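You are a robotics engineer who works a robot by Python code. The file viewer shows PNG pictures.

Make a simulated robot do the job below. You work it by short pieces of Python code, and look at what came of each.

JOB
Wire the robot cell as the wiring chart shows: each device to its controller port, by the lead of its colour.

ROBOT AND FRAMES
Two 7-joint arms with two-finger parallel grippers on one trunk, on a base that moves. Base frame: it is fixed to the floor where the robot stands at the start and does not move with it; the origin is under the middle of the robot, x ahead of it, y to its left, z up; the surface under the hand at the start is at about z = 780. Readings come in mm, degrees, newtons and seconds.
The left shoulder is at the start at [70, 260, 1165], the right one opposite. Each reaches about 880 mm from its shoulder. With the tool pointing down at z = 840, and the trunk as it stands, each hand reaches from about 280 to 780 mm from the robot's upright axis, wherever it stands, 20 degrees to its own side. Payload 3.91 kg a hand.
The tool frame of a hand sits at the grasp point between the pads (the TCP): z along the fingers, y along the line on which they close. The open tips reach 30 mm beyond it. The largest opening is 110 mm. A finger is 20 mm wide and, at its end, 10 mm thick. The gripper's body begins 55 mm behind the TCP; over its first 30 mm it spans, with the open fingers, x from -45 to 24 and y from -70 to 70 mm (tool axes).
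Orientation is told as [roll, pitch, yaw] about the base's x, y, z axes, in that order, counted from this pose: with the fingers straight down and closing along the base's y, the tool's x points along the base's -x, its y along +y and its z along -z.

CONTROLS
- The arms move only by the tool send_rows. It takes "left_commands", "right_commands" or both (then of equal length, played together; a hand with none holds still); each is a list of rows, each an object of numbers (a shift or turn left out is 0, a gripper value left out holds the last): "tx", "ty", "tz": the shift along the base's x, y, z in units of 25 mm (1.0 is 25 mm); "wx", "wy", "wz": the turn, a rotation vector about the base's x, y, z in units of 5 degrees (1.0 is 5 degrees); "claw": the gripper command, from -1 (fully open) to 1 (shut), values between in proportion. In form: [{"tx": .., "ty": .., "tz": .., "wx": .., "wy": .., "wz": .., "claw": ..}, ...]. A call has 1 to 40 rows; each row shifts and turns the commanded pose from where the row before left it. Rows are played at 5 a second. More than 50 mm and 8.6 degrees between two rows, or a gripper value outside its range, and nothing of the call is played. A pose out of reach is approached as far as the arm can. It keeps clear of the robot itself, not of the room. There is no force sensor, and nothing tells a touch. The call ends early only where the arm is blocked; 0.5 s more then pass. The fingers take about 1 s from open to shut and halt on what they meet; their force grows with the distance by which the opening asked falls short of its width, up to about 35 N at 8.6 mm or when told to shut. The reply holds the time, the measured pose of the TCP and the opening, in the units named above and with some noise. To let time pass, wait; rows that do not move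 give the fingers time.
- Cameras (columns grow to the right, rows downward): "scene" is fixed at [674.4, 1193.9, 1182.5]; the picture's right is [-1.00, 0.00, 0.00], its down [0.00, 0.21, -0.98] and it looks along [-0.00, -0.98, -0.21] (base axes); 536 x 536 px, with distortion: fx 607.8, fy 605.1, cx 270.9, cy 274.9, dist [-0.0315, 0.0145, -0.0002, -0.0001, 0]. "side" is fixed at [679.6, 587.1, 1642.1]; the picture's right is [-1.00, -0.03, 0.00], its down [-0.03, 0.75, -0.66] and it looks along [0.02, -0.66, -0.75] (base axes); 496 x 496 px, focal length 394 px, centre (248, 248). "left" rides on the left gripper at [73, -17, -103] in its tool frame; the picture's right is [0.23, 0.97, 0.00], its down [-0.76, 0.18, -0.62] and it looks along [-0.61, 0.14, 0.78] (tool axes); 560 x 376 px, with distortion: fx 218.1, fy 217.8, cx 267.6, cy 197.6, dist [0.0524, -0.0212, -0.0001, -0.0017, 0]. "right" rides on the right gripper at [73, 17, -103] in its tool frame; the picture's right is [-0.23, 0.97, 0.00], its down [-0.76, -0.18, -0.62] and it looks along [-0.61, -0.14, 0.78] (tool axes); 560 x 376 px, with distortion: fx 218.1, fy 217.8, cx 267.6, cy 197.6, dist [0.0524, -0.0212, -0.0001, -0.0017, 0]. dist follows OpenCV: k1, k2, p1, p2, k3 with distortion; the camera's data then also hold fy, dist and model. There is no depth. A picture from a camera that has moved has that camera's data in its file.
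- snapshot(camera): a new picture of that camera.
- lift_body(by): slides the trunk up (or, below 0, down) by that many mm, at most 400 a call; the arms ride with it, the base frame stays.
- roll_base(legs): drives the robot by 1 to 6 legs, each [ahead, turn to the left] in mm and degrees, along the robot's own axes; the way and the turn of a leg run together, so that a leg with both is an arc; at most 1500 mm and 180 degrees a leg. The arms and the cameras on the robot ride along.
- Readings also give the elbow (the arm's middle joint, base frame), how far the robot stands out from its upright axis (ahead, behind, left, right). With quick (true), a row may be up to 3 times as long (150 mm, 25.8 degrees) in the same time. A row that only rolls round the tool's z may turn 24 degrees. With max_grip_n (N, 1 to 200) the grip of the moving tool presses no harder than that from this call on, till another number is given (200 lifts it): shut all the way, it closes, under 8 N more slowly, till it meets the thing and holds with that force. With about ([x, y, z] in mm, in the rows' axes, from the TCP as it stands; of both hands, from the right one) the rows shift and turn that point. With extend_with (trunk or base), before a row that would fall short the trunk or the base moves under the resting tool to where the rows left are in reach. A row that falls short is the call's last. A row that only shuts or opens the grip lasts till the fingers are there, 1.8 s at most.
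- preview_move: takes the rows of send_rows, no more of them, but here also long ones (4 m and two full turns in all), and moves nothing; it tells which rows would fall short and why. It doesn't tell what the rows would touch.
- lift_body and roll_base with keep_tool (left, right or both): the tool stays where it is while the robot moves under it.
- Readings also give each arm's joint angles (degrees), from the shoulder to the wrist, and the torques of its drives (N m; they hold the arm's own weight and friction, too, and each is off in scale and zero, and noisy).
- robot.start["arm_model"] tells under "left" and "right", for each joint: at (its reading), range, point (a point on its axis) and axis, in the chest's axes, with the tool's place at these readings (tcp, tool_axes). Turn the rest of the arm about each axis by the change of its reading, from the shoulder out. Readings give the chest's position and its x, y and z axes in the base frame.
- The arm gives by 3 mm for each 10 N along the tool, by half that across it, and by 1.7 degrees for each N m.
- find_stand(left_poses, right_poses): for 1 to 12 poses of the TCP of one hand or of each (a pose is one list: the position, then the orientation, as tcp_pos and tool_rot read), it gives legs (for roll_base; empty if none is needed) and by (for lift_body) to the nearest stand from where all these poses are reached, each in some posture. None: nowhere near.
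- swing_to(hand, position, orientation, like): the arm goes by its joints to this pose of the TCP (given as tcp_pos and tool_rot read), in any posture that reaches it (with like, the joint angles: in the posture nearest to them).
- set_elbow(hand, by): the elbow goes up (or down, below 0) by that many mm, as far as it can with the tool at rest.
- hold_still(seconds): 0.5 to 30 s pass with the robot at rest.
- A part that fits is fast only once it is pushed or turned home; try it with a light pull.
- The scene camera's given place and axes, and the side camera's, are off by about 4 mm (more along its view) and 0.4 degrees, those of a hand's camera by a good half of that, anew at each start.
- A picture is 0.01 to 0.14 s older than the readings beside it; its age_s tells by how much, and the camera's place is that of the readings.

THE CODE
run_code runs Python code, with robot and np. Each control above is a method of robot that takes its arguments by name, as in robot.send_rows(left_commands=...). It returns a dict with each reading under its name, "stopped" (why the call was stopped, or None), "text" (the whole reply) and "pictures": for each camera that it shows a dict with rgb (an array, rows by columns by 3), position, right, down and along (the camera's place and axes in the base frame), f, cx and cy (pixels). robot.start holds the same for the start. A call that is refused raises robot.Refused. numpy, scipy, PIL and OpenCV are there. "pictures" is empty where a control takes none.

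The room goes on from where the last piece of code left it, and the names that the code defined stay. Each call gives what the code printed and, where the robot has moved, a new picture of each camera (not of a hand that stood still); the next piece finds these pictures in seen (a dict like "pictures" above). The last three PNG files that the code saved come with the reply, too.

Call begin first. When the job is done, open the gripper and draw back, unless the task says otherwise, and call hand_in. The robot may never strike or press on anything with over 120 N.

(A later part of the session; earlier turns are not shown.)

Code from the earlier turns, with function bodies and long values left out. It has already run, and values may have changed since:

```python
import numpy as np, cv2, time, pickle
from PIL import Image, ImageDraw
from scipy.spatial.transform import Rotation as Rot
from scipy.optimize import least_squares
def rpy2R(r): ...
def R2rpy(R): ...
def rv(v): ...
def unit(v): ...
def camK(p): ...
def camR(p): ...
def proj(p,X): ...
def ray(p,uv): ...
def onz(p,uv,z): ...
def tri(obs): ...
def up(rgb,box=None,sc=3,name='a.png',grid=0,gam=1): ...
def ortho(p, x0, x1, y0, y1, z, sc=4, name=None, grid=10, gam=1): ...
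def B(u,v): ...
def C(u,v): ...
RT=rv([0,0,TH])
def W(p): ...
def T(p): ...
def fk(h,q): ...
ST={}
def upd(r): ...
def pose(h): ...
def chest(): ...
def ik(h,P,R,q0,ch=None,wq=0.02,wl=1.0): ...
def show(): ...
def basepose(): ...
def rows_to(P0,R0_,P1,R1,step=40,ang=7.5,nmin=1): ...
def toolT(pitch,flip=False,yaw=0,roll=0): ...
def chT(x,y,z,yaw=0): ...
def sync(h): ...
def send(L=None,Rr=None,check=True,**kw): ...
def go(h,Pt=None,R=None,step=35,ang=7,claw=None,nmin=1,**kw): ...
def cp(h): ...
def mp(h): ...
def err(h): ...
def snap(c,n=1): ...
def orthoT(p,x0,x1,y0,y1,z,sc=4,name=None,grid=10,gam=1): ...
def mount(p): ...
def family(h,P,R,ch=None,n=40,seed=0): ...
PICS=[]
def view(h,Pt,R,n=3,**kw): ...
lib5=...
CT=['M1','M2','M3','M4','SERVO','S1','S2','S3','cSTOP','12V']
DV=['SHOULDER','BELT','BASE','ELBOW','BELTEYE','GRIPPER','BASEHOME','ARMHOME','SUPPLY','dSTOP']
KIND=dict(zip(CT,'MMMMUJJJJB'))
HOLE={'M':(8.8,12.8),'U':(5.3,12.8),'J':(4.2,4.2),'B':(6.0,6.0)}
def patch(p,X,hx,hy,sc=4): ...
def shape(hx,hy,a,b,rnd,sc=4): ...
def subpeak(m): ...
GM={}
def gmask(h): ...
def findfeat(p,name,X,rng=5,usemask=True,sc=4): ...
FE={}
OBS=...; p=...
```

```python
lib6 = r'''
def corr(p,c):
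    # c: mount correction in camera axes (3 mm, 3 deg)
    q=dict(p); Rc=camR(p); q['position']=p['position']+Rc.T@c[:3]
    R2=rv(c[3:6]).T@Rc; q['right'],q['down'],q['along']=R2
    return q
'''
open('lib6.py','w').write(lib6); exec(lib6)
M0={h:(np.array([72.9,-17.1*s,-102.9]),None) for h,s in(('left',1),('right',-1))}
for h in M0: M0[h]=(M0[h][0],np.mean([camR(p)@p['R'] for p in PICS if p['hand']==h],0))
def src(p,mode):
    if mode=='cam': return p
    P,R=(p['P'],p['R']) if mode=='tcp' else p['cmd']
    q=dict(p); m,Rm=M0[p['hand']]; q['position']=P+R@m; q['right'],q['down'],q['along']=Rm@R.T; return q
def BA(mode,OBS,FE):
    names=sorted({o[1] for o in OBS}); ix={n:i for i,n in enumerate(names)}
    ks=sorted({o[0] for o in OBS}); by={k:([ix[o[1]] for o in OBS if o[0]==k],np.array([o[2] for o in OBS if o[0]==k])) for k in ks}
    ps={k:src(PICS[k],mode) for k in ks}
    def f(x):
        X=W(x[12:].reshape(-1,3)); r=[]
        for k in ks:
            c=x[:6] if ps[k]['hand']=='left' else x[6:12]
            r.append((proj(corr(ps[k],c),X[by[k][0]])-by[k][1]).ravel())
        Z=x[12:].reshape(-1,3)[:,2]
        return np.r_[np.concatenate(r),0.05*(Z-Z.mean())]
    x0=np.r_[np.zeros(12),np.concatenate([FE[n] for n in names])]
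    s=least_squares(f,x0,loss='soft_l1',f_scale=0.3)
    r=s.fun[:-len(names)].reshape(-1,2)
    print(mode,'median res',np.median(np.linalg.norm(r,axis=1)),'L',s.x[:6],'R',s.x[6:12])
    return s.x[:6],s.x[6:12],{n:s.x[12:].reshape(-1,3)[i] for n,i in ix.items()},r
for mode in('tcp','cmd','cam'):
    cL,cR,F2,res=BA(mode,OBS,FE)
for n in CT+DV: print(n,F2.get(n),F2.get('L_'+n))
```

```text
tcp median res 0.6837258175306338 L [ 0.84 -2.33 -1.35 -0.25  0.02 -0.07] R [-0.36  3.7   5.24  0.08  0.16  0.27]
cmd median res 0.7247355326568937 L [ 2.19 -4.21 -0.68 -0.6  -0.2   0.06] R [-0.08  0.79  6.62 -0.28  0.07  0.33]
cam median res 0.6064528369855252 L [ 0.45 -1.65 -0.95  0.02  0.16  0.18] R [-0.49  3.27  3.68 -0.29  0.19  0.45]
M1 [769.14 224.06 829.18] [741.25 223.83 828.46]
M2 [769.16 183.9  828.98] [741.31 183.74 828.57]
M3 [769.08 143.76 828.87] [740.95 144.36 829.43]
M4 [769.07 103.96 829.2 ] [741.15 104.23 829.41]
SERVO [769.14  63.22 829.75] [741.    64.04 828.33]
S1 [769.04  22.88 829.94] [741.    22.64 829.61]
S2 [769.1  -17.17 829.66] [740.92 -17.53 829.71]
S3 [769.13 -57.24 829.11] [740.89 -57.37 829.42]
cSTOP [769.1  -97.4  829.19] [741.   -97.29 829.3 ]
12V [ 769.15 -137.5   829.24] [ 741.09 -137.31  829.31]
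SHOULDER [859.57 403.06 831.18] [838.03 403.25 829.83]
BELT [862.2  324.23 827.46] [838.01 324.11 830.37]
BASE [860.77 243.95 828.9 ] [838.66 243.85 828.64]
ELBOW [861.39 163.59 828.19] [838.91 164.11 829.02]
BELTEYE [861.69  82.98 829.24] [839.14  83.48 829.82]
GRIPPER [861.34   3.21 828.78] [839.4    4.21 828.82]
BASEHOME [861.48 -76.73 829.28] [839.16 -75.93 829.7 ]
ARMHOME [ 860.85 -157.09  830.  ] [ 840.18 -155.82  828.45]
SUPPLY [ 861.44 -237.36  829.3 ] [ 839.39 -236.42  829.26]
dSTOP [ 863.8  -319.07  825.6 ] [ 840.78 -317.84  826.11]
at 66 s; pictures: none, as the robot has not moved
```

```python
CAL={'left':cL,'right':cR}
OBS=[]
for k,p in enumerate(PICS):
    pc=corr(p,CAL[p['hand']])
    for n,X in F2.items():
        X=np.array([X[0],X[1],829.2]); v=W(X)-p['position']
        if np.linalg.norm(v)>270 or -unit(v)[2]<0.5: continue
        Y,uv,s=findfeat(pc,n,X,rng=3)
        if s>0.72: OBS.append((k,n,uv,s,Y-X))
for k in range(len(PICS)):
    d=np.array([a[4] for a in OBS if a[0]==k and not a[1].startswith('L_')])
    if len(d):
        p=PICS[k]; P,R=p['P'],p['R']; m=M0[p['hand']][0]
        print(k,p['hand'],len(d),'off',np.median(d,0)[:2],'sd',d.std(0)[:2],' cam-tcp',T(p['position']-P-R@m),' cam-cmd',T(p['position']-p['cmd'][0]-p['cmd'][1]@m))
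```

```text
0 left 5 off [-0.03  0.33] sd [0.39 0.23]  cam-tcp [1.27 0.02 0.09]  cam-cmd [ 0.47  0.31 -0.58]
2 left 1 off [-0.98  0.52] sd [0. 0.]  cam-tcp [-0.6  -1.38  1.5 ]  cam-cmd [-0.32 -0.71  0.3 ]
3 left 3 off [-0.68  0.01] sd [0.02 0.31]  cam-tcp [ 0.2   0.81 -0.65]  cam-cmd [ 1.87 -0.99 -0.7 ]
4 left 5 off [0.32 0.06] sd [0.41 0.09]  cam-tcp [-0.2  -0.26 -1.03]  cam-cmd [0.95 0.17 1.1 ]
5 left 5 off [ 0.66 -0.24] sd [0.19 0.1 ]  cam-tcp [1.05 0.67 0.84]  cam-cmd [ 2.2  -0.61  1.6 ]
6 left 7 off [ 0.05 -0.55] sd [0.16 0.3 ]  cam-tcp [-0.18  0.36  1.07]  cam-cmd [-0.12  0.89  0.67]
7 left 10 off [0.11 0.89] sd [0.16 0.36]  cam-tcp [ 0.42 -0.65  0.27]  cam-cmd [1.12 0.18 0.57]
8 left 8 off [-0.35  0.39] sd [0.39 0.76]  cam-tcp [-0.9   1.88 -1.6 ]  cam-cmd [ 1.03  0.16 -0.3 ]
9 left 4 off [-0.77  0.25] sd [0.55 0.2 ]  cam-tcp [-0.44  0.7   0.57]  cam-cmd [-1.16  2.17 -0.57]
12 right 6 off [0.31 0.19] sd [0.29 0.31]  cam-tcp [ 0.34 -1.32 -0.6 ]  cam-cmd [ 1.8  -1.04 -1.83]
13 right 3 off [-1.01  1.02] sd [0.26 0.21]  cam-tcp [-0.8  -1.38 -2.32]  cam-cmd [ 0.48 -1.48 -2.95]
14 right 8 off [ 1.15 -0.4 ] sd [0.32 0.17]  cam-tcp [ 0.97 -2.16 -0.22]  cam-cmd [ 1.03 -2.37 -2.15]
15 right 10 off [-0.2   0.06] sd [0.36 0.33]  cam-tcp [-0.45 -2.21 -1.35]  cam-cmd [-0.85 -0.74 -1.15]
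16 right 7 off [ 0.52 -0.39] sd [0.29 0.51]  cam-tcp [-0.03 -3.   -1.27]  cam-cmd [-0.47 -3.75 -0.6 ]
17 right 4 off [-0.99 -0.9 ] sd [0.46 0.37]  cam-tcp [ 0.35 -2.76 -1.36]  cam-cmd [ 0.69 -3.28 -2.1 ]
18 right 6 off [-0.   -0.25] sd [0.2  0.24]  cam-tcp [-0.01 -1.32 -0.88]  cam-cmd [ 1.34 -1.7  -2.2 ]
19 right 7 off [-0.29  0.54] sd [0.08 0.59]  cam-tcp [-0.64 -2.31 -0.09]  cam-cmd [-0.14 -1.57  0.47]
20 right 9 off [-0.07 -0.04] sd [0.17 0.4 ]  cam-tcp [ 0.27 -1.17 -1.12]  cam-cmd [ 3.09 -0.2  -1.97]
21 right 7 off [0.   0.01] sd [0.2  0.23]  cam-tcp [ 1.66 -2.43 -1.2 ]  cam-cmd [ 3.39  1.08 -1.46]
22 right 3 off [1.25 0.85] sd [1.33 0.36]  cam-tcp [ 1.27 -2.    0.2 ]  cam-cmd [ 3.31 -1.26  0.24]
23 right 3 off [-0.1   0.09] sd [0.05 0.16]  cam-tcp [ 0.03 -1.47 -1.44]  cam-cmd [ 2.29 -0.58 -1.87]
at 66 s; pictures: none, as the robot has not moved
```

```python
def board(b):
    x0,y0,z0,th,pc,pd,dx,dy,dz,lc,ld=b; F={}
    for i,n in enumerate(CT): F[n]=np.array([0,pc*(4.5-i),0]); F['L_'+n]=F[n]+[lc,0,0]
    for i,n in enumerate(DV): F[n]=np.array([dx,dy+pd*(4.5-i),dz]); F['L_'+n]=F[n]+[ld,0,0]
    Rz=rv([0,0,th]); return {n:Rz@v+[x0,y0,z0] for n,v in F.items()}
def BA2(OBS,b0,c0):
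    ks=sorted({o[0] for o in OBS}); by={k:([o[1] for o in OBS if o[0]==k],np.array([o[2] for o in OBS if o[0]==k])) for k in ks}
    def f(x):
        F=board(x[12:23]); r=[]; pr=[]
        for j,k in enumerate(ks):
            c=(x[:6] if PICS[k]['hand']=='left' else x[6:12])+x[23+6*j:29+6*j]
            w=np.array([.5 if n.startswith('L_') else 1 for n in by[k][0]])[:,None]
            r.append((w*(proj(corr(PICS[k],c),W([F[n] for n in by[k][0]]))-by[k][1])).ravel()/0.15)
            pr.append(x[23+6*j:29+6*j]/np.array([.7]*3+[.12]*3))
        return np.r_[np.concatenate(r),np.concatenate(pr),x[:12]/np.array(([3]*3+[.3]*3)*2)]
    s=least_squares(f,np.r_[c0,b0,np.zeros(6*len(ks))],loss='soft_l1',f_scale=1.5)
    r=s.fun[:2*len(OBS)].reshape(-1,2)*.15
    return s.x,r,ks
x,res,ks=BA2(OBS,[769,43.5,829.2,0,40.1,80.2,92,0,0,-28,-22],np.r_[cL,cR])
print(x[:6],x[6:12]); print(np.round(x[12:23],3).tolist())
for h in('left','right'):
  for nm,sel in(('ctl',lambda n:n in CT),('dev',lambda n:n in DV),('Lc',lambda n:n[2:] in CT),('Ld',lambda n:n[2:] in DV)):
    m=np.array([sel(o[1]) and PICS[o[0]]['hand']==h for o in OBS]); print(h,nm,m.sum(),np.median(np.linalg.norm(res[m],axis=1)).round(2),np.percentile(np.linalg.norm(res[m],axis=1),90).round(2))
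D=x[23:].reshape(-1,6); print(D.std(0))
for j,k in enumerate(ks):
    p=PICS[k]; P,R=p['P'],p['R']; m=M0[p['hand']][0]
    print(k,'true-cam',T(camR(p).T@D[j,:3]),D[j,3:],' tcp-cam',-T(p['position']-P-R@m),' cmd-cam',-T(p['position']-p['cmd'][0]-p['cmd'][1]@m))
```

```text
[ 1.28 -2.3  -0.98 -0.14 -0.01  0.04] [-0.14  3.57  4.58 -0.12  0.1   0.31]
[769.169, 43.322, 828.683, 0.09, 40.118, 80.205, 92.296, -0.014, -0.079, -28.068, -22.173]
left ctl 34 0.04 0.09
left dev 14 0.04 0.08
left Lc 21 0.06 0.09
left Ld 17 0.06 0.09
right ctl 52 0.06 0.12
right dev 21 0.06 0.12
right Lc 36 0.09 0.15
right Ld 17 0.08 0.17
[0.39 0.39 0.64 0.04 0.04 0.04]
0 true-cam [-0.31 -0.16  0.07] [ 0.09  0.01 -0.06]  tcp-cam [-1.27 -0.02 -0.09]  cmd-cam [-0.47 -0.31  0.58]
2 true-cam [ 0.15 -0.01  0.08] [-0.    0.01 -0.03]  tcp-cam [ 0.6   1.38 -1.5 ]  cmd-cam [ 0.32  0.71 -0.3 ]
3 true-cam [-0.15  0.22  0.49] [-0.01  0.   -0.01]  tcp-cam [-0.2  -0.81  0.65]  cmd-cam [-1.87  0.99  0.7 ]
4 true-cam [-0.45 -0.22 -0.29] [-0.02 -0.03 -0.08]  tcp-cam [0.2  0.26 1.03]  cmd-cam [-0.95 -0.17 -1.1 ]
5 true-cam [-0.8  -0.01 -0.57] [-0.03 -0.02 -0.01]  tcp-cam [-1.05 -0.67 -0.84]  cmd-cam [-2.2   0.61 -1.6 ]
6 true-cam [-0.21  0.1  -0.84] [-0.04 -0.06 -0.01]  tcp-cam [ 0.18 -0.36 -1.07]  cmd-cam [ 0.12 -0.89 -0.67]
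7 true-cam [-0.18 -0.73 -0.31] [-0.04  0.02  0.04]  tcp-cam [-0.42  0.65 -0.27]  cmd-cam [-1.12 -0.18 -0.57]
8 true-cam [-0.04 -0.15  1.26] [0.03 0.04 0.1 ]  tcp-cam [ 0.9  -1.88  1.6 ]  cmd-cam [-1.03 -0.16  0.3 ]
9 true-cam [0.59 0.12 0.52] [ 0.03 -0.04  0.03]  tcp-cam [ 0.44 -0.7  -0.57]  cmd-cam [ 1.16 -2.17  0.57]
10 true-cam [ 0.02 -0.45 -0.03] [-0.01  0.05  0.02]  tcp-cam [ 0.3  -0.4  -1.12]  cmd-cam [ 0.94 -0.26 -0.71]
12 true-cam [-0.12  0.27 -0.03] [ 0.    0.03 -0.04]  tcp-cam [-0.34  1.32  0.6 ]  cmd-cam [-1.8   1.04  1.83]
13 true-cam [ 0.3  -0.73  0.45] [-0.05 -0.05 -0.01]  tcp-cam [0.8  1.38 2.32]  cmd-cam [-0.48  1.48  2.95]
14 true-cam [-0.95  0.93 -0.34] [ 0.05 -0.04 -0.03]  tcp-cam [-0.97  2.16  0.22]  cmd-cam [-1.03  2.37  2.15]
15 true-cam [0.39 0.17 0.02] [0.08 0.02 0.02]  tcp-cam [0.45 2.21 1.35]  cmd-cam [0.85 0.74 1.15]
16 true-cam [ 0.09  0.24 -0.54] [-0.    0.11 -0.02]  tcp-cam [0.03 3.   1.27]  cmd-cam [0.47 3.75 0.6 ]
17 true-cam [0.75 0.58 0.48] [-0.09 -0.    0.02]  tcp-cam [-0.35  2.76  1.36]  cmd-cam [-0.69  3.28  2.1 ]
18 true-cam [ 0.24 -0.05  0.77] [ 0.03 -0.03 -0.  ]  tcp-cam [0.01 1.32 0.88]  cmd-cam [-1.34  1.7   2.2 ]
19 true-cam [ 0.49  0.38 -1.37] [ 0.01 -0.02  0.05]  tcp-cam [0.64 2.31 0.09]  cmd-cam [ 0.14  1.57 -0.47]
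20 true-cam [0.09 0.28 0.52] [-0.    0.    0.03]  tcp-cam [-0.27  1.17  1.12]  cmd-cam [-3.09  0.2   1.97]
21 true-cam [ 0.12 -0.05  0.29] [-0.01 -0.    0.04]  tcp-cam [-1.66  2.43  1.2 ]  cmd-cam [-3.39 -1.08  1.46]
22 true-cam [-0.4  -0.31 -1.35] [-0.05  0.06 -0.04]  tcp-cam [-1.27  2.   -0.2 ]  cmd-cam [-3.31  1.26 -0.24]
23 true-cam [ 0.19 -0.28  0.25] [ 0.01 -0.04  0.04]  tcp-cam [-0.03  1.47  1.44]  cmd-cam [-2.29  0.58  1.87]
at 66 s; pictures: none, as the robot has not moved
```

```python
_board=board
def board(b):
    b=np.array(b,float).copy(); b[4:10]=[40,80,92,0,0,-28]; return _board(b)
x,res,ks=BA2(OBS,x[12:23],x[:12])
print(x[:6],x[6:12],np.round(x[12:23],3).tolist(),np.median(np.linalg.norm(res,axis=1)))
CAL={'left':x[:6].copy(),'right':x[6:12].copy()}; FE=board(x[12:23]); ZB=float(x[14])
lib7 = r'''
def loc(p,usemask=False,skip=(),verbose=False,maxd=260,rng=3.5):
    pc=corr(p,CAL[p['hand']]); c=np.zeros(6); sig=np.array([.8]*3+[.08]*3); good=[]
    for it,rg in enumerate((rng,1.5)):
        q=corr(pc,c); ob=[]
        for n,X in FE.items():
            if n in skip or n in USED: continue
            v=W(X)-pc['position']
            if np.linalg.norm(v)>maxd or -unit(v)[2]<0.36: continue
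            u=proj(q,W(X))
            if not(3<u[0]<557 and 3<u[1]<300): continue
            Y,uv,s=findfeat(q,n,X,rng=rg,usemask=usemask)
            if s>(0.8 if n.startswith('L_') else 0.72): ob.append((n,uv,s))
        if len(ob)==0: break
        X=W([FE[o[0]] for o in ob]); U=np.array([o[1] for o in ob]); w=np.array([.6 if o[0].startswith('L_') else 1 for o in ob])[:,None]
        f=lambda c: np.r_[(w*(proj(corr(pc,c),X)-U)).ravel()/.1,c/sig]
        s=least_squares(f,c,loss='soft_l1',f_scale=1.); s=least_squares(f,s.x,loss='cauchy',f_scale=1.5); c=s.x
        e=np.linalg.norm(proj(corr(pc,c),X)-U,axis=1); good=[(o[0],round(float(a),2)) for o,a in zip(ob,e)]
    q=corr(pc,c); q['c']=c; q['feat']=good; q['ng']=sum(e<.35 for n,e in good)
    if verbose: print('loc',c,good)
    return q
'''
USED=set()
open('lib7.py','w').write(lib7); exec(lib7)
LP=[loc(p,True) for p in PICS]
print([q['ng'] for q in LP])
def zscan(a,b,X,hx,hy,zs):
    out=[]
    for z in zs:
        A=patch(a,[X[0],X[1],z],hx,hy,3)[0]; Bq=patch(b,[X[0],X[1],z],hx,hy,3)[0]
        A=A-A.mean((0,1));Bq=Bq-Bq.mean((0,1)); out.append((A*Bq).sum()/np.sqrt((A*A).sum()*(Bq*Bq).sum()))
    return zs[int(np.argmax(out))],round(max(out),3)
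ims=[]
for k in(1,2,3,4,6):
    ims.append(np.array(orthoT(LP[k],645,715,185,335,792,5,None)))
Image.fromarray(np.vstack([np.hstack([ims[0],ims[1]]),np.hstack([ims[2],ims[3]])])).save('a.png')
for X in([703,320],[703,284],[665,320],[640,320],[640,284]):
    print(X,[zscan(LP[2],LP[k],X,5,7,np.arange(776,798,.25)) for k in(1,3,4)])
```

```text
[ 1.39 -2.19 -0.43 -0.12 -0.02  0.04] [-0.16  3.49  5.06 -0.11  0.1   0.3 ] [769.236, 43.266, 828.706, 0.094, 39.825, 93.404, 100.387, -14.396, -4.006, -31.221, -22.104] 0.060823460665916165
[7, 0, 1, 6, 10, 10, 11, 14, 12, 8, 0, 0, 8, 7, 14, 17, 11, 6, 11, 12, 15, 10, 6, 6]
code19:38: RuntimeWarning: invalid value encountered in scalar divide
  A=A-A.mean((0,1));Bq=Bq-Bq.mean((0,1)); out.append((A*Bq).sum()/np.sqrt((A*A).sum()*(Bq*Bq).sum()))
[703, 320] [(np.float64(789.0), np.float32(0.433)), (np.float64(776.0), np.float32(0.503)), (np.float64(776.0), np.float32(nan))]
[703, 284] [(np.float64(789.5), np.float32(0.695)), (np.float64(776.0), np.float32(0.621)), (np.float64(792.25), np.float32(0.284))]
[665, 320] [(np.float64(786.5), np.float32(0.853)), (np.float64(776.0), np.float32(nan)), (np.float64(776.0), np.float32(nan))]
[640, 320] [(np.float64(788.5), np.float32(0.982)), (np.float64(776.0), np.float32(nan)), (np.float64(776.0), np.float32(nan))]
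[640, 284] [(np.float64(787.75), np.float32(0.976)), (np.float64(776.0), np.float32(nan)), (np.float64(776.0), np.float32(nan))]
at 66 s; pictures: a.png
```

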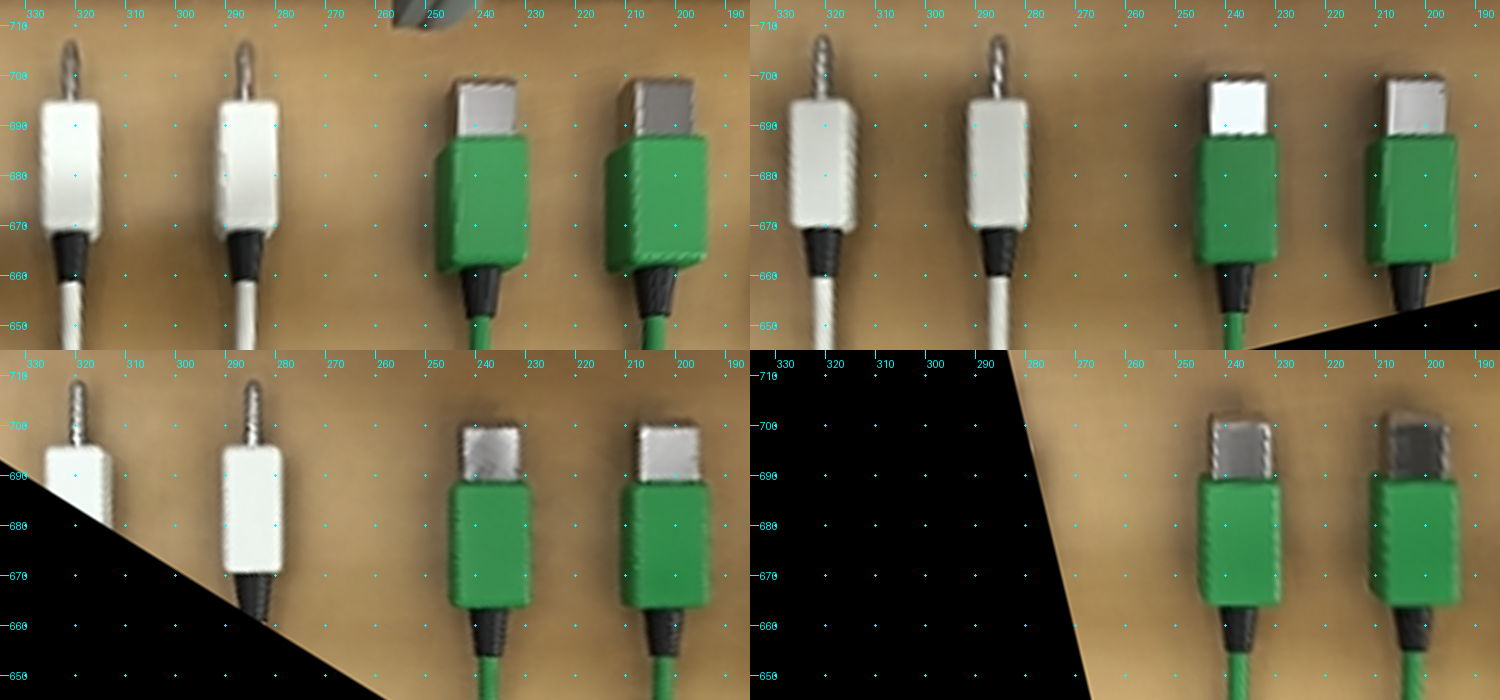

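```python
lib8 = r'''
from scipy.spatial import ConvexHull
from scipy import ndimage as ndi
_S=np.array([unit([a,b,c]) for a in(0,.5,1) for b in(0,.5,1) for c in(0,.5,1) if max(a,b,c)==1])
_SG=np.array([[a,b,c] for a in(-1,1) for b in(-1,1) for c in(-1,1)])
def rbox(x0,x1,w,h,r):
    c=np.array([(x0+x1)/2,0,0]); hs=np.array([(x1-x0)/2,w/2,h/2])-r
    return (c+_SG[:,None,:]*(hs+r*_S)[None]).reshape(-1,3)
def rings(l):
    a=np.arange(20)*np.pi/10
    return np.vstack([np.c_[np.full(20,x),r*np.cos(a),r*np.sin(a)] for x,r in l])
DIM={'M':dict(L=25,w=16,h=12,r=1.2,tl=12,tw=12,th=8),'U':dict(L=25,w=16,h=10,r=1.2,tl=12,tw=12,th=4.5),'J':dict(L=25,w=12,h=12,r=1.2,tl=14,tw=3.5,th=3.5),'B':dict(L=25,w=12,h=12,r=1.2,tl=10,tw=5.5,th=5.5)}
def parts(k,d=None):
    d=d or DIM[k]; body=rbox(-d['L'],0,d['w'],d['h'],d['r'])
    if k in'MU':
        b=0.8; tip=np.vstack([rbox(0,d['tl']-b,d['tw'],d['th'],.3),rbox(d['tl']-b,d['tl'],d['tw']-2*b,d['th']-2*b,.2)])
    else:
        r=d['tw']/2; tip=rings([(0,r),(d['tl']-1.2,r),(d['tl']-.4,r-.5),(d['tl'],r-1.1)])
    return [body,tip,rings([(-d['L'],3.7),(-d['L']-10,2.5)])]
def inpoly(poly,u,m=0):
    c=poly.astype(np.float32).reshape(-1,1,2)
    return np.array([cv2.pointPolygonTest(c,(float(a),float(b)),True)>-m for a,b in u])
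def hull2(p,X):
    u=proj(p,X); return u[ConvexHull(u).vertices]
def silsamples(p,Xs,use,occ=(),step=1.5):
    # Xs: list of world point sets (convex parts); returns (part, i, j, t, normal)
    us=[proj(p,X) for X in Xs]
    if any((u<-500).any() for u in us): return []
    hs=[ConvexHull(u).vertices for u in us]; out=[]
    for k in use:
        v=hs[k]; u=us[k][v]; d=np.roll(u,-1,0)-u; l=np.linalg.norm(d,axis=1); cl=np.r_[0,np.cumsum(l)]
        s=np.arange(step/2,cl[-1],step); e=np.searchsorted(cl,s,side='right')-1; t=(s-cl[e])/l[e]
        q=u[e]+t[:,None]*d[e]; n=np.c_[d[e,1],-d[e,0]]/l[e][:,None]
        ok=(q[:,0]>4)&(q[:,0]<p['rgb'].shape[1]-5)&(q[:,1]>4)&(q[:,1]<p['rgb'].shape[0]-5)
        X=Xs[k][v[e]]*(1-t[:,None])+Xs[k][v[(e+1)%len(v)]]*t[:,None]; dist=np.linalg.norm(X-p['position'],axis=1)
        for m in range(len(Xs)):
            if m==k: continue
            ins=inpoly(us[m][hs[m]],q,1.0)
            if k==0:   # body outline counts where the other part lies behind it
                ax=unit(Xs[m].mean(0)-Xs[0].mean(0)); base=Xs[m][np.argmin(Xs[m]@ax)]
                if (p['position']-base)@ax<0: continue
            ok&=~ins
        for o in occ: ok&=~inpoly(o,q,1.5)
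        out+=[(k,v[a],v[(a+1)%len(v)],b,c) for a,b,c in zip(e[ok],t[ok],n[ok])]
    return out
def edge_at(p,q,n,rg,col=None):
    if '_f' not in p: p['_f']=cv2.GaussianBlur(p['rgb'].astype(np.float32),(0,0),.5)
    s=np.arange(-rg-1,rg+1.01,.25); pts=(q[:,None,:]+s[None,:,None]*n[:,None,:]).astype(np.float32)
    pr=cv2.remap(p['_f'],pts[...,0],pts[...,1],cv2.INTER_CUBIC)
    g=np.linalg.norm(pr[:,4:]-pr[:,:-4],axis=2); s=s[2:-2]
    gw=g*np.exp(-.5*(s/(rg*.9))**2); i=np.clip(gw.argmax(1),1,len(s)-2); r=np.arange(len(q))
    for _ in range(2): i=np.clip(i+(g[r,i+1]>g[r,i])-(g[r,i-1]>g[r,i]).astype(int),1,len(s)-2)
    a,b,c=g[r,i-1],g[r,i],g[r,i+1]; den=a-2*b+c
    off=s[i]+.25*np.clip(.5*(a-c)/np.where(den<-1e-6,den,-1e-6),-1,1)
    return off,b
def fitmodel(views,model,x0,sig,use=(0,1),rgs=(4,2.5,1.5,1.5),occs=None):
    # model(x,iv) -> list of world point sets for view iv
    x=np.array(x0,float); x0=x.copy(); sig=np.array(sig,float)
    for rg in rgs:
        D=[]
        for iv,p in enumerate(views):
            Xs=model(x,iv); sm=silsamples(p,Xs,use,occs[iv] if occs else ())
            if not sm: continue
            off0=np.cumsum([0]+[len(X) for X in Xs]); I=np.array([off0[a[0]]+a[1] for a in sm]); J=np.array([off0[a[0]]+a[2] for a in sm]); t=np.array([a[3] for a in sm])[:,None]; n=np.array([a[4] for a in sm])
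            A=np.vstack(Xs); q=proj(p,A[I]*(1-t)+A[J]*t); off,g=edge_at(p,q,n,rg)
            D.append((iv,I,J,t,n,q+off[:,None]*n,np.clip((g-3)/20,0,1)))
        def f(x):
            r=[]
            for iv,I,J,t,n,q,w in D:
                A=np.vstack(model(x,iv)); r.append(w*((proj(views[iv],A[I]*(1-t)+A[J]*t)-q)*n).sum(1)/.4)
            return np.r_[np.concatenate(r),(x-x0)/sig]
        s=least_squares(f,x,loss='cauchy' if rg<3 else 'soft_l1',f_scale=1.); x=s.x
    r=s.fun[:-len(x)]*.4
    return x,float(np.sqrt(np.mean(np.minimum(r*r,1)))),len(r)
def plugR(yaw,pitch=0,roll=0): return RT@rv([0,0,yaw])@rv([0,pitch,0])@rv([roll,0,0])
def overlay(p,sets,ctr=None,half=35,sc=8,gam=1,cols=None,pts=(),rot=False):
    if ctr is None: ctr=proj(p,np.vstack(sets)).mean(0)
    b=[int(ctr[0]-half),int(ctr[1]-half),int(ctr[0]-half)+2*half,int(ctr[1]-half)+2*half]
    im=up(p['rgb'],b,sc,None,gam=gam); d=ImageDraw.Draw(im)
    for i,X in enumerate(sets):
        u=(hull2(p,X)-b[:2]+.5)*sc; d.line([tuple(a) for a in np.vstack([u,u[:1]])],fill=(cols[i] if cols else (0,255,255)),width=1)
    for X in pts:
        u=(proj(p,X)-b[:2]+.5)*sc; d.line([u[0]-5,u[1],u[0]+5,u[1]],fill=(255,0,255)); d.line([u[0],u[1]-5,u[0],u[1]+5],fill=(255,0,255))
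    a=np.array(im); return a[::-1,::-1] if rot else a
def sheet(ims,name='a.png',n=3):
    H=max(i.shape[0] for i in ims); Wd=max(i.shape[1] for i in ims); rows=-(-len(ims)//n); n=min(n,len(ims))
    o=np.zeros((H*rows,Wd*n,3),np.uint8)
    for k,i in enumerate(ims): o[k//n*H:k//n*H+i.shape[0],k%n*Wd:k%n*Wd+i.shape[1]]=i
    Image.fromarray(o).save(name)
'''
open('lib8.py','w').write(lib8); exec(lib8)
def openocc(h):
    c,_=cv2.findContours(gmask(h),cv2.RETR_EXTERNAL,cv2.CHAIN_APPROX_SIMPLE); return [a.reshape(-1,2).astype(float) for a in c]
def fitdims(k,X0,ks,name):
    keys=['L','w','h','tl','tw','th']
    vs=[LP[i] for i in ks]
    def model(x,iv):
        d=dict(DIM[k]); d.update(zip(keys,x[4:10])); R=plugR(x[3]); O=W(x[:3])
        return [A@R.T+O for A in parts(k,d)]
    x,e,n=fitmodel(vs,model,list(X0)+[DIM[k][a] for a in keys],[3,3,3,5]+[2]*6,occs=[openocc(v['hand']) for v in vs])
    print(k,x[:4],dict(zip(keys,x[4:].round(2))),e,n)
    sheet([overlay(v,model(x,0),half=30,sc=6) for v in vs],name,4); return x
fitdims('M',[689,202.5,786,0],[2,3,4,5,6,7,8],'a.png')
fitdims('J',[695.5,285,786,0],[2,3,4,5,6,9,10],'b.png')
```

```text
M [688.73 200.45 786.95  -2.31] {'L': np.float64(25.35), 'w': np.float64(15.87), 'h': np.float64(9.41), 'tl': np.float64(11.39), 'tw': np.float64(11.54), 'th': np.float64(-0.78)} 0.44917815280970025 366
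J [695.94 284.95 784.79  -0.32] {'L': np.float64(26.95), 'w': np.float64(11.51), 'h': np.float64(8.27), 'tl': np.float64(13.12), 'tw': np.float64(1.57), 'th': np.float64(3.5)} 0.46375579628886293 267
at 66 s; pictures: a.png, b.png
```

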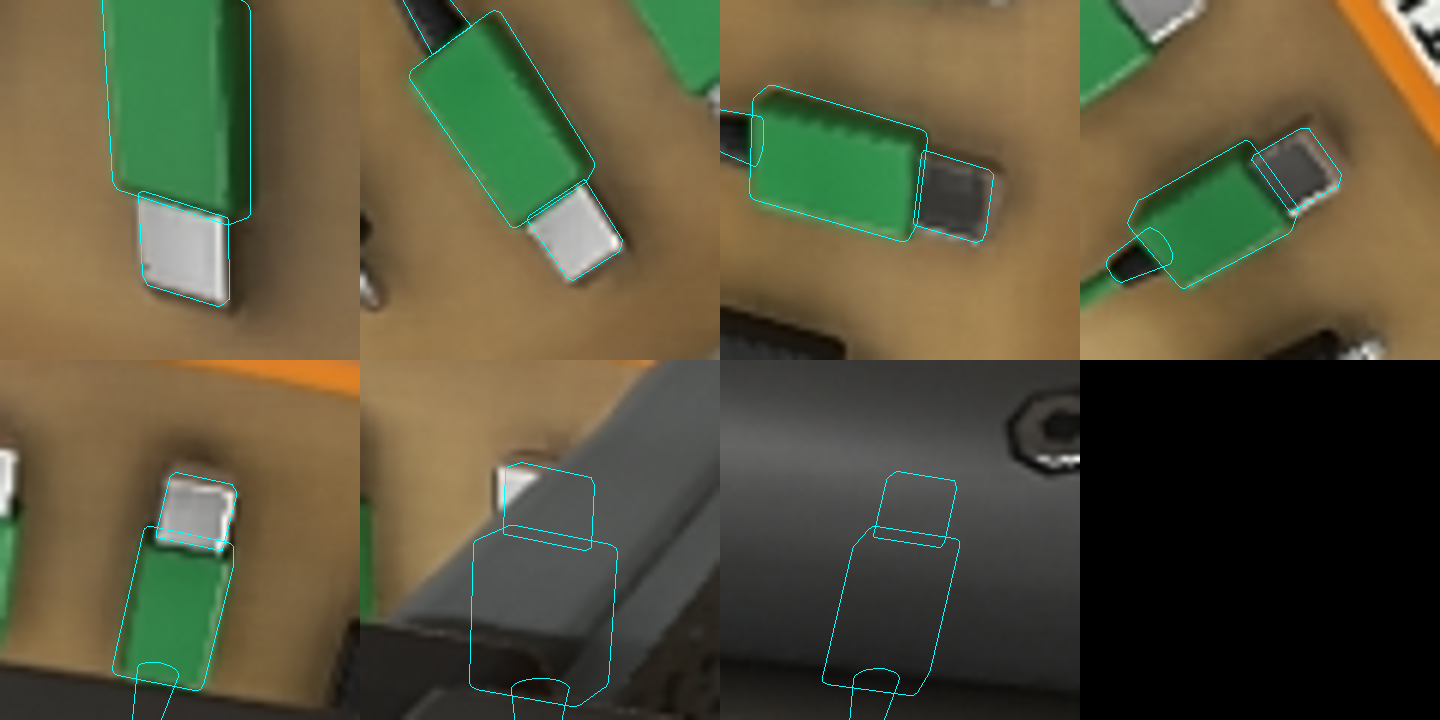

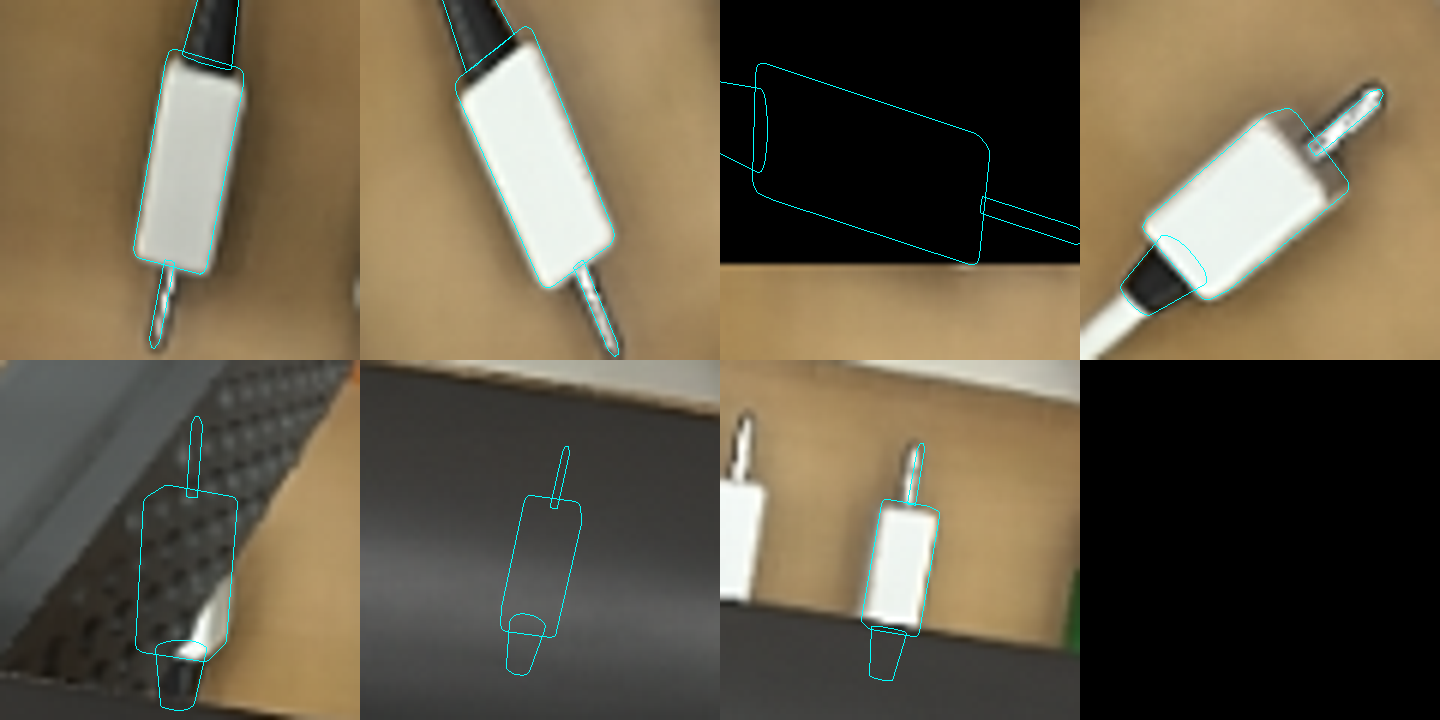

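```python
def topface(L,w): return rbox(-L,0,w,2.01,1.0)*[1,1,.05]
def fittop(X0,w,ks,name):
    vs=[LP[i] for i in ks]
    def model(x,iv): return [topface(x[4],x[5])@plugR(x[3]).T+W(x[:3])]
    x,e,n=fitmodel(vs,model,list(X0)+[25,w],[3,3,3,5,2,2],use=(0,),rgs=(2.5,1.5,1.5),occs=[openocc(v['hand']) for v in vs])
    print(x,e,n); return [overlay(v,model(x,0),half=26,sc=5) for v in vs]
a=fittop([689,202,791,-2],15.5,[2,3,4,5,6],'a.png')
a+=fittop([695.5,285,791,0],11.5,[2,3,5,10,1],'a.png')
sheet(a,'a.png',5)
lib9 = r'''
MT={h:(M0[h][0].copy(),M0[h][1].copy()) for h in M0}   # true camera place / axes in the tool frame
for h in MT:
    Rm=M0[h][1]; MT[h]=(M0[h][0]+Rm.T@CAL[h][:3],rv(CAL[h][3:6]).T@Rm)
def toolof(q):
    m,Rm=MT[q['hand']]; R=camR(q).T@Rm; return q['position']-R@m,R
def camtool(p):
    q=dict(p); m,Rm=MT[p['hand']]; q['position']=m; q['right'],q['down'],q['along']=Rm; return q
def fingers(gap):
    o=[]
    for s in(-1,1):
        o.append(np.array([[x,s*(gap/2+y),z] for x in(-10,10) for y in(0,10) for z in(30,-50)],float))
    return o
'''
open('lib9.py','w').write(lib9); exec(lib9)
print(MT)
a=[]
for k in(2,15):
    q=camtool(PICS[k]); F=fingers(110 if k==2 else 109.4)
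    for f in F: a.append(overlay(q,[f],ctr=proj(q,f[f[:,2]>0].mean(0))+[0,20],half=45,sc=7,gam=.7,pts=f[f[:,2]>0]))
sheet(a,'b.png',2)
```

```text
[688.86 201.3  789.03  -1.68  25.8   17.54] 0.5619947172113601 296
[695.46 284.9  789.56   0.06  25.52  11.66] 0.4859860263533028 269
{'left': (array([  75.14,  -16.2 , -101.87]), array([[ 0.23,  0.97, -0.  ],
       [-0.76,  0.18, -0.62],
       [-0.61,  0.14,  0.78]])), 'right': (array([  67.2 ,   15.61, -101.12]), array([[-0.23,  0.97, -0.  ],
       [-0.76, -0.18, -0.62],
       [-0.61, -0.14,  0.78]]))}
at 66 s; pictures: a.png, b.png
```

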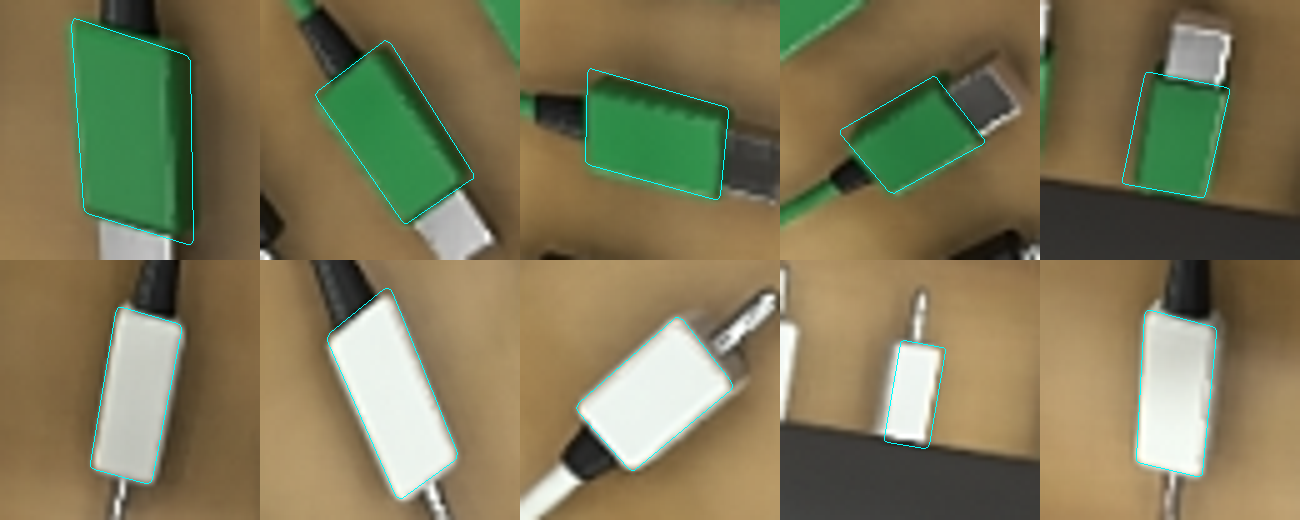

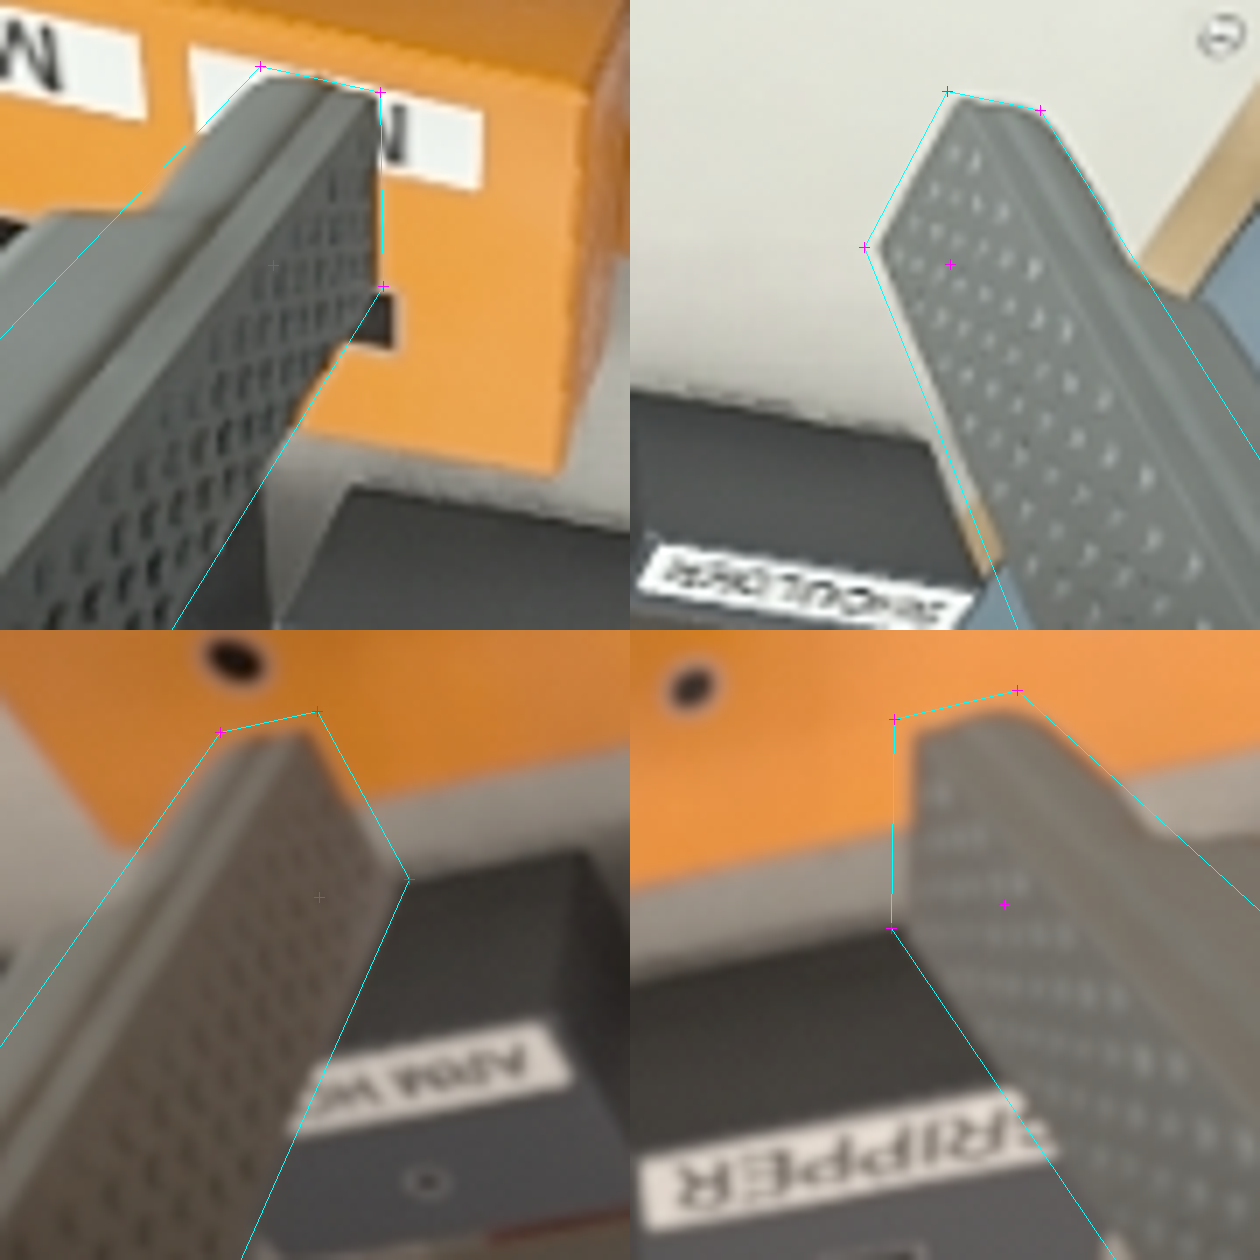

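```python
def fingeredges(gap):
    E=[]
    for s in(-1,1):
        y=s*gap/2
        E.append((np.array([-8,y,30.]),np.array([8,y,30.]),np.array([0,0,1.])))
        E.append((np.array([-10,y,27.]),np.array([-10,y,0.]),np.array([-1,0,0.])))
        E.append((np.array([10,y+s*1.5,30.]),np.array([10,y+s*4,30.]),np.array([0,0,1.])))
    return E
def fitfing(h,pics,gaps):
    d=np.zeros(3)
    for rg in(4,2,1.5):
        D=[]
        for p,g in zip(pics,gaps):
            q=camtool(p)
            for a,b,o in fingeredges(g):
                X=a+np.linspace(0,1,8 if np.linalg.norm(a-b)>5 else 3)[:,None]*(b-a); u=proj(q,X+d); t=unit(u[-1]-u[0]); n=np.tile([t[1],-t[0]],(len(u),1))
                off,gr=edge_at(p,u,n,rg); D.append((X,u+off[:,None]*n,n,np.clip((gr-10)/30,0,1)))
        X,U,N,w=[np.concatenate([a[i] for a in D]) for i in range(4)]
        s=least_squares(lambda d:w*((proj(q,X+d)-U)*N).sum(1),d,loss='cauchy',f_scale=.3); d=s.x
    r=((proj(q,X+d)-U)*N).sum(1).reshape(len(pics),-1); ww=w.reshape(len(pics),-1)
    print(h,d,np.sqrt(np.median(s.fun**2)),((r*ww).sum(0)/(ww.sum(0)+1e-6)).round(1)); return d
dF={h:fitfing(h,[p for p in PICS if p['hand']==h],[110]*30) for h in('left','right')}
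for k,q in enumerate(LP):
    if q['ng']>5:
        P,R=toolof(q); P=P+R@dF[q['hand']]; print(k,q['hand'],'vis-tcp',T(P-q['P']),'vis-cmd',T(P-q['cmd'][0]),T(np.degrees(Rot.from_matrix(R@q['R'].T).as_rotvec())))
```

```text
left [ 1.33  0.23 -1.88] 0.14705921346332054 [-0.1 -0.1 -0.1 -0.   0.   0.1  0.2  0.2  0.4 -0.2  0.  -0.2  0.3 -0.2  0.1  0.  -1.  -0.8 -0.4 -0.1 -0.1 -0.2 -0.3 -0.1 -0.1 -0.  -0.1 -0.2 -0.1 -0.2  0.1
 -0.2 -0.3 -0.1 -0.1  0.8  1.   0.8]
right [ 0.89  0.2  -3.16] 0.11489787297489862 [ 0.4  0.1  0.2  0.3  0.2  0.2  0.2  0.1 -0.3 -0.1  0.   0.2  0.1  0.1  0.1  0.4 -0.7 -0.6 -0.4  0.  -0.2 -0.2 -0.1 -0.1 -0.1 -0.1 -0.  -0.2 -0.  -0.1 -0.1
  0.3 -0.3  0.1  0.1  1.1  1.   0.7]
0 left vis-tcp [-0.69 -0.86  1.78] vis-cmd [-1.51 -0.59  1.08] [ 0.04 -0.08 -0.03]
3 left vis-tcp [-0.93  1.2   1.94] vis-cmd [0.55 0.02 1.54] [-0.22  0.05 -0.04]
4 left vis-tcp [-0.33  0.52  0.5 ] vis-cmd [0.46 0.78 2.7 ] [ 0.03 -0.08  0.03]
5 left vis-tcp [1.25 1.12 2.04] vis-cmd [ 2.23 -0.11  2.84] [0.   0.08 0.02]
6 left vis-tcp [ 0.47 -0.04  2.4 ] vis-cmd [0.55 0.44 2.  ] [ 0.02 -0.04  0.03]
7 left vis-tcp [ 1.08 -1.58  2.18] vis-cmd [ 1.8  -0.81  2.48] [ 0.03 -0.03  0.04]
8 left vis-tcp [-0.85  1.06  2.05] vis-cmd [ 1.14 -0.66  3.35] [-0.11 -0.06 -0.05]
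9 left vis-tcp [0.88 0.17 3.39] vis-cmd [-0.29  1.29  2.39] [ 0.08 -0.09  0.17]
12 right vis-tcp [-1.55 -0.14  2.07] vis-cmd [-0.09 -0.04  0.87] [0.01 0.06 0.05]
13 right vis-tcp [-2.71 -1.47  0.81] vis-cmd [-1.21 -1.41  0.51] [-0.03 -0.04  0.03]
14 right vis-tcp [-2.19 -0.68  1.78] vis-cmd [-1.92 -0.73  0.18] [-0.01  0.    0.06]
15 right vis-tcp [-1.32 -1.37  1.64] vis-cmd [-1.72  0.1   1.84] [0.04 0.06 0.05]
16 right vis-tcp [-0.62 -2.71  1.38] vis-cmd [-1.01 -3.22  2.18] [ 0.12 -0.03 -0.  ]
17 right vis-tcp [ 0.69 -2.54  2.61] vis-cmd [ 0.8  -3.08  1.81] [0.08 0.04 0.05]
18 right vis-tcp [ 0.95 -1.95  3.  ] vis-cmd [ 1.55 -2.27  2.  ] [-0.01 -0.08  0.05]
19 right vis-tcp [-0.11 -1.9   1.78] vis-cmd [ 0.64 -1.1   2.28] [-0.01 -0.08 -0.04]
20 right vis-tcp [-0.11 -1.27  2.63] vis-cmd [ 2.35 -0.4   1.83] [-0.04 -0.03  0.03]
21 right vis-tcp [ 0.87 -2.34  2.32] vis-cmd [2.15 0.59 2.02] [-0.   -0.   -0.05]
22 right vis-tcp [-0.03 -1.88  2.02] vis-cmd [ 1.55 -1.72  2.02] [ 0.06 -0.05 -0.04]
23 right vis-tcp [-0.03 -1.27  2.06] vis-cmd [ 1.83 -0.74  1.66] [0.08 0.02 0.03]
at 66 s; pictures: none, as the robot has not moved
```

```python
for h in MT: MT[h]=(MT[h][0]-dF[h],MT[h][1])
def st(h):
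    print(h,'cmd',cp(h),'q',np.round(ST[h+'_joint angles']),'elb',T(ST[h+'_elbow']).round(),'gap',ST[h+'_finger_gap'],'ch',round(ST['chest position'][2]))
go('right',[680,-140,930],toolT(35,True)); st('right')
go('left',[740,180,890],toolT(25,True)); st('left')
robot.hold_still(seconds=1)
base=None
for d in [(0,0,0),(0,0,0),(.5,0,0),(.5,0,0),(.5,0,0),(-.5,0,0),(-1,0,0),(0,.5,0),(0,.5,0),(0,-.5,0),(0,-.5,0),(0,0,-1),(0,0,-1),(0,0,-1),(0,0,-5),(0,0,-5),(0,0,5),(0,0,8)]:
    r=go('left',cp('left')+d); q=loc(snap('left',2)); P,R=toolof(q); P0,_=toolof(corr(q,np.r_[-q['c'][:3],0,0,0]))
    print(d,'vis-cmd',T(P)-cp('left'),'cam-cmd',T(P0)-cp('left'),'tcp-cmd',err('left')[0],q['ng'],ST['time'])
```

```text
right cmd [ 680. -140.  930.] q [ 109.   41. -120.  126.  -62.  -33.   -9.] elb [ 505. -355. 1252.] gap 109.4 ch 1166
left cmd [740. 180. 890.] q [ 103.    3. -118.   92.  -61.  -12.   -2.] elb [ 583.  383. 1239.] gap 110.1 ch 1166
(0, 0, 0) vis-cmd [-0.61 -0.27  1.65] cam-cmd [ 0.71 -0.94  1.93] tcp-cmd [-1.76  0.02 -0.5 ] 13 70.2
(0, 0, 0) vis-cmd [-0.58 -0.35  1.66] cam-cmd [ 0.71 -1.03  2.03] tcp-cmd [-1.74 -0.08 -0.5 ] 13 70.5
(0.5, 0, 0) vis-cmd [ 0.04 -0.33  2.69] cam-cmd [-0.12 -0.61  2.23] tcp-cmd [0.34 0.31 0.2 ] 13 71.0
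(0.5, 0, 0) vis-cmd [ 0.77 -0.04  2.46] cam-cmd [ 1.66 -0.09  2.04] tcp-cmd [-0.4   0.47  0.5 ] 14 71.5
(0.5, 0, 0) vis-cmd [ 0.43 -0.19  2.94] cam-cmd [ 1.32 -0.75  3.35] tcp-cmd [-0.43  0.66  1.8 ] 14 72.0
(-0.5, 0, 0) vis-cmd [ 0.26 -0.4   2.9 ] cam-cmd [0.6  0.64 3.03] tcp-cmd [-0.41 -1.06  0.8 ] 14 72.4
(-1, 0, 0) vis-cmd [ 0.35 -0.76  2.71] cam-cmd [ 0.82 -1.51  2.73] tcp-cmd [ 0.02 -0.76  0.1 ] 13 72.9
(0, 0.5, 0) vis-cmd [ 0.26 -1.36  2.74] cam-cmd [ 0.74 -2.1   2.72] tcp-cmd [-0.08 -1.28  0.1 ] 13 73.2
(0, 0.5, 0) vis-cmd [ 0.25 -1.11  3.47] cam-cmd [ 0.18 -0.52  3.01] tcp-cmd [ 0.32 -1.19  2.1 ] 13 73.6
(0, -0.5, 0) vis-cmd [ 0.23 -0.59  3.54] cam-cmd [ 0.28 -0.    3.11] tcp-cmd [ 0.42 -0.67  2.1 ] 13 74.0
(0, -0.5, 0) vis-cmd [ 0.76 -0.98  3.23] cam-cmd [ 0.91 -1.4   2.72] tcp-cmd [ 0.32 -0.19  1.  ] 13 74.4
(0, 0, -1) vis-cmd [ 0.72 -0.36  3.07] cam-cmd [ 1.42 -0.27  2.72] tcp-cmd [ 0.3  -0.09  0.8 ] 13 74.9
(0, 0, -1) vis-cmd [ 0.75 -0.32  4.02] cam-cmd [ 1.53 -0.27  3.72] tcp-cmd [0.38 0.02 1.8 ] 13 75.3
(0, 0, -1) vis-cmd [ 1.39 -0.49  3.15] cam-cmd [ 1.3  -0.56  2.84] tcp-cmd [ 0.47 -0.98  0.3 ] 13 75.9
(0, 0, -5) vis-cmd [ 0.39 -0.8   2.27] cam-cmd [-0.09 -0.54  2.27] tcp-cmd [ 0.47 -0.98 -0.1 ] 13 76.5
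(0, 0, -5) vis-cmd [ 0.76 -0.73  3.04] cam-cmd [ 0.64 -0.91  2.04] tcp-cmd [-0.07  0.24  0.2 ] 13 77.1
(0, 0, 5) vis-cmd [ 0.49 -0.47  3.23] cam-cmd [0.93 0.29 3.32] tcp-cmd [-0.22 -1.11  1.1 ] 13 77.6
(0, 0, 8) vis-cmd [ 0.37 -0.54  3.52] cam-cmd [1.43 0.06 3.63] tcp-cmd [-0.41 -0.64  1.6 ] 13 78.2
at 78 s; pictures: scene, right, left, side
```

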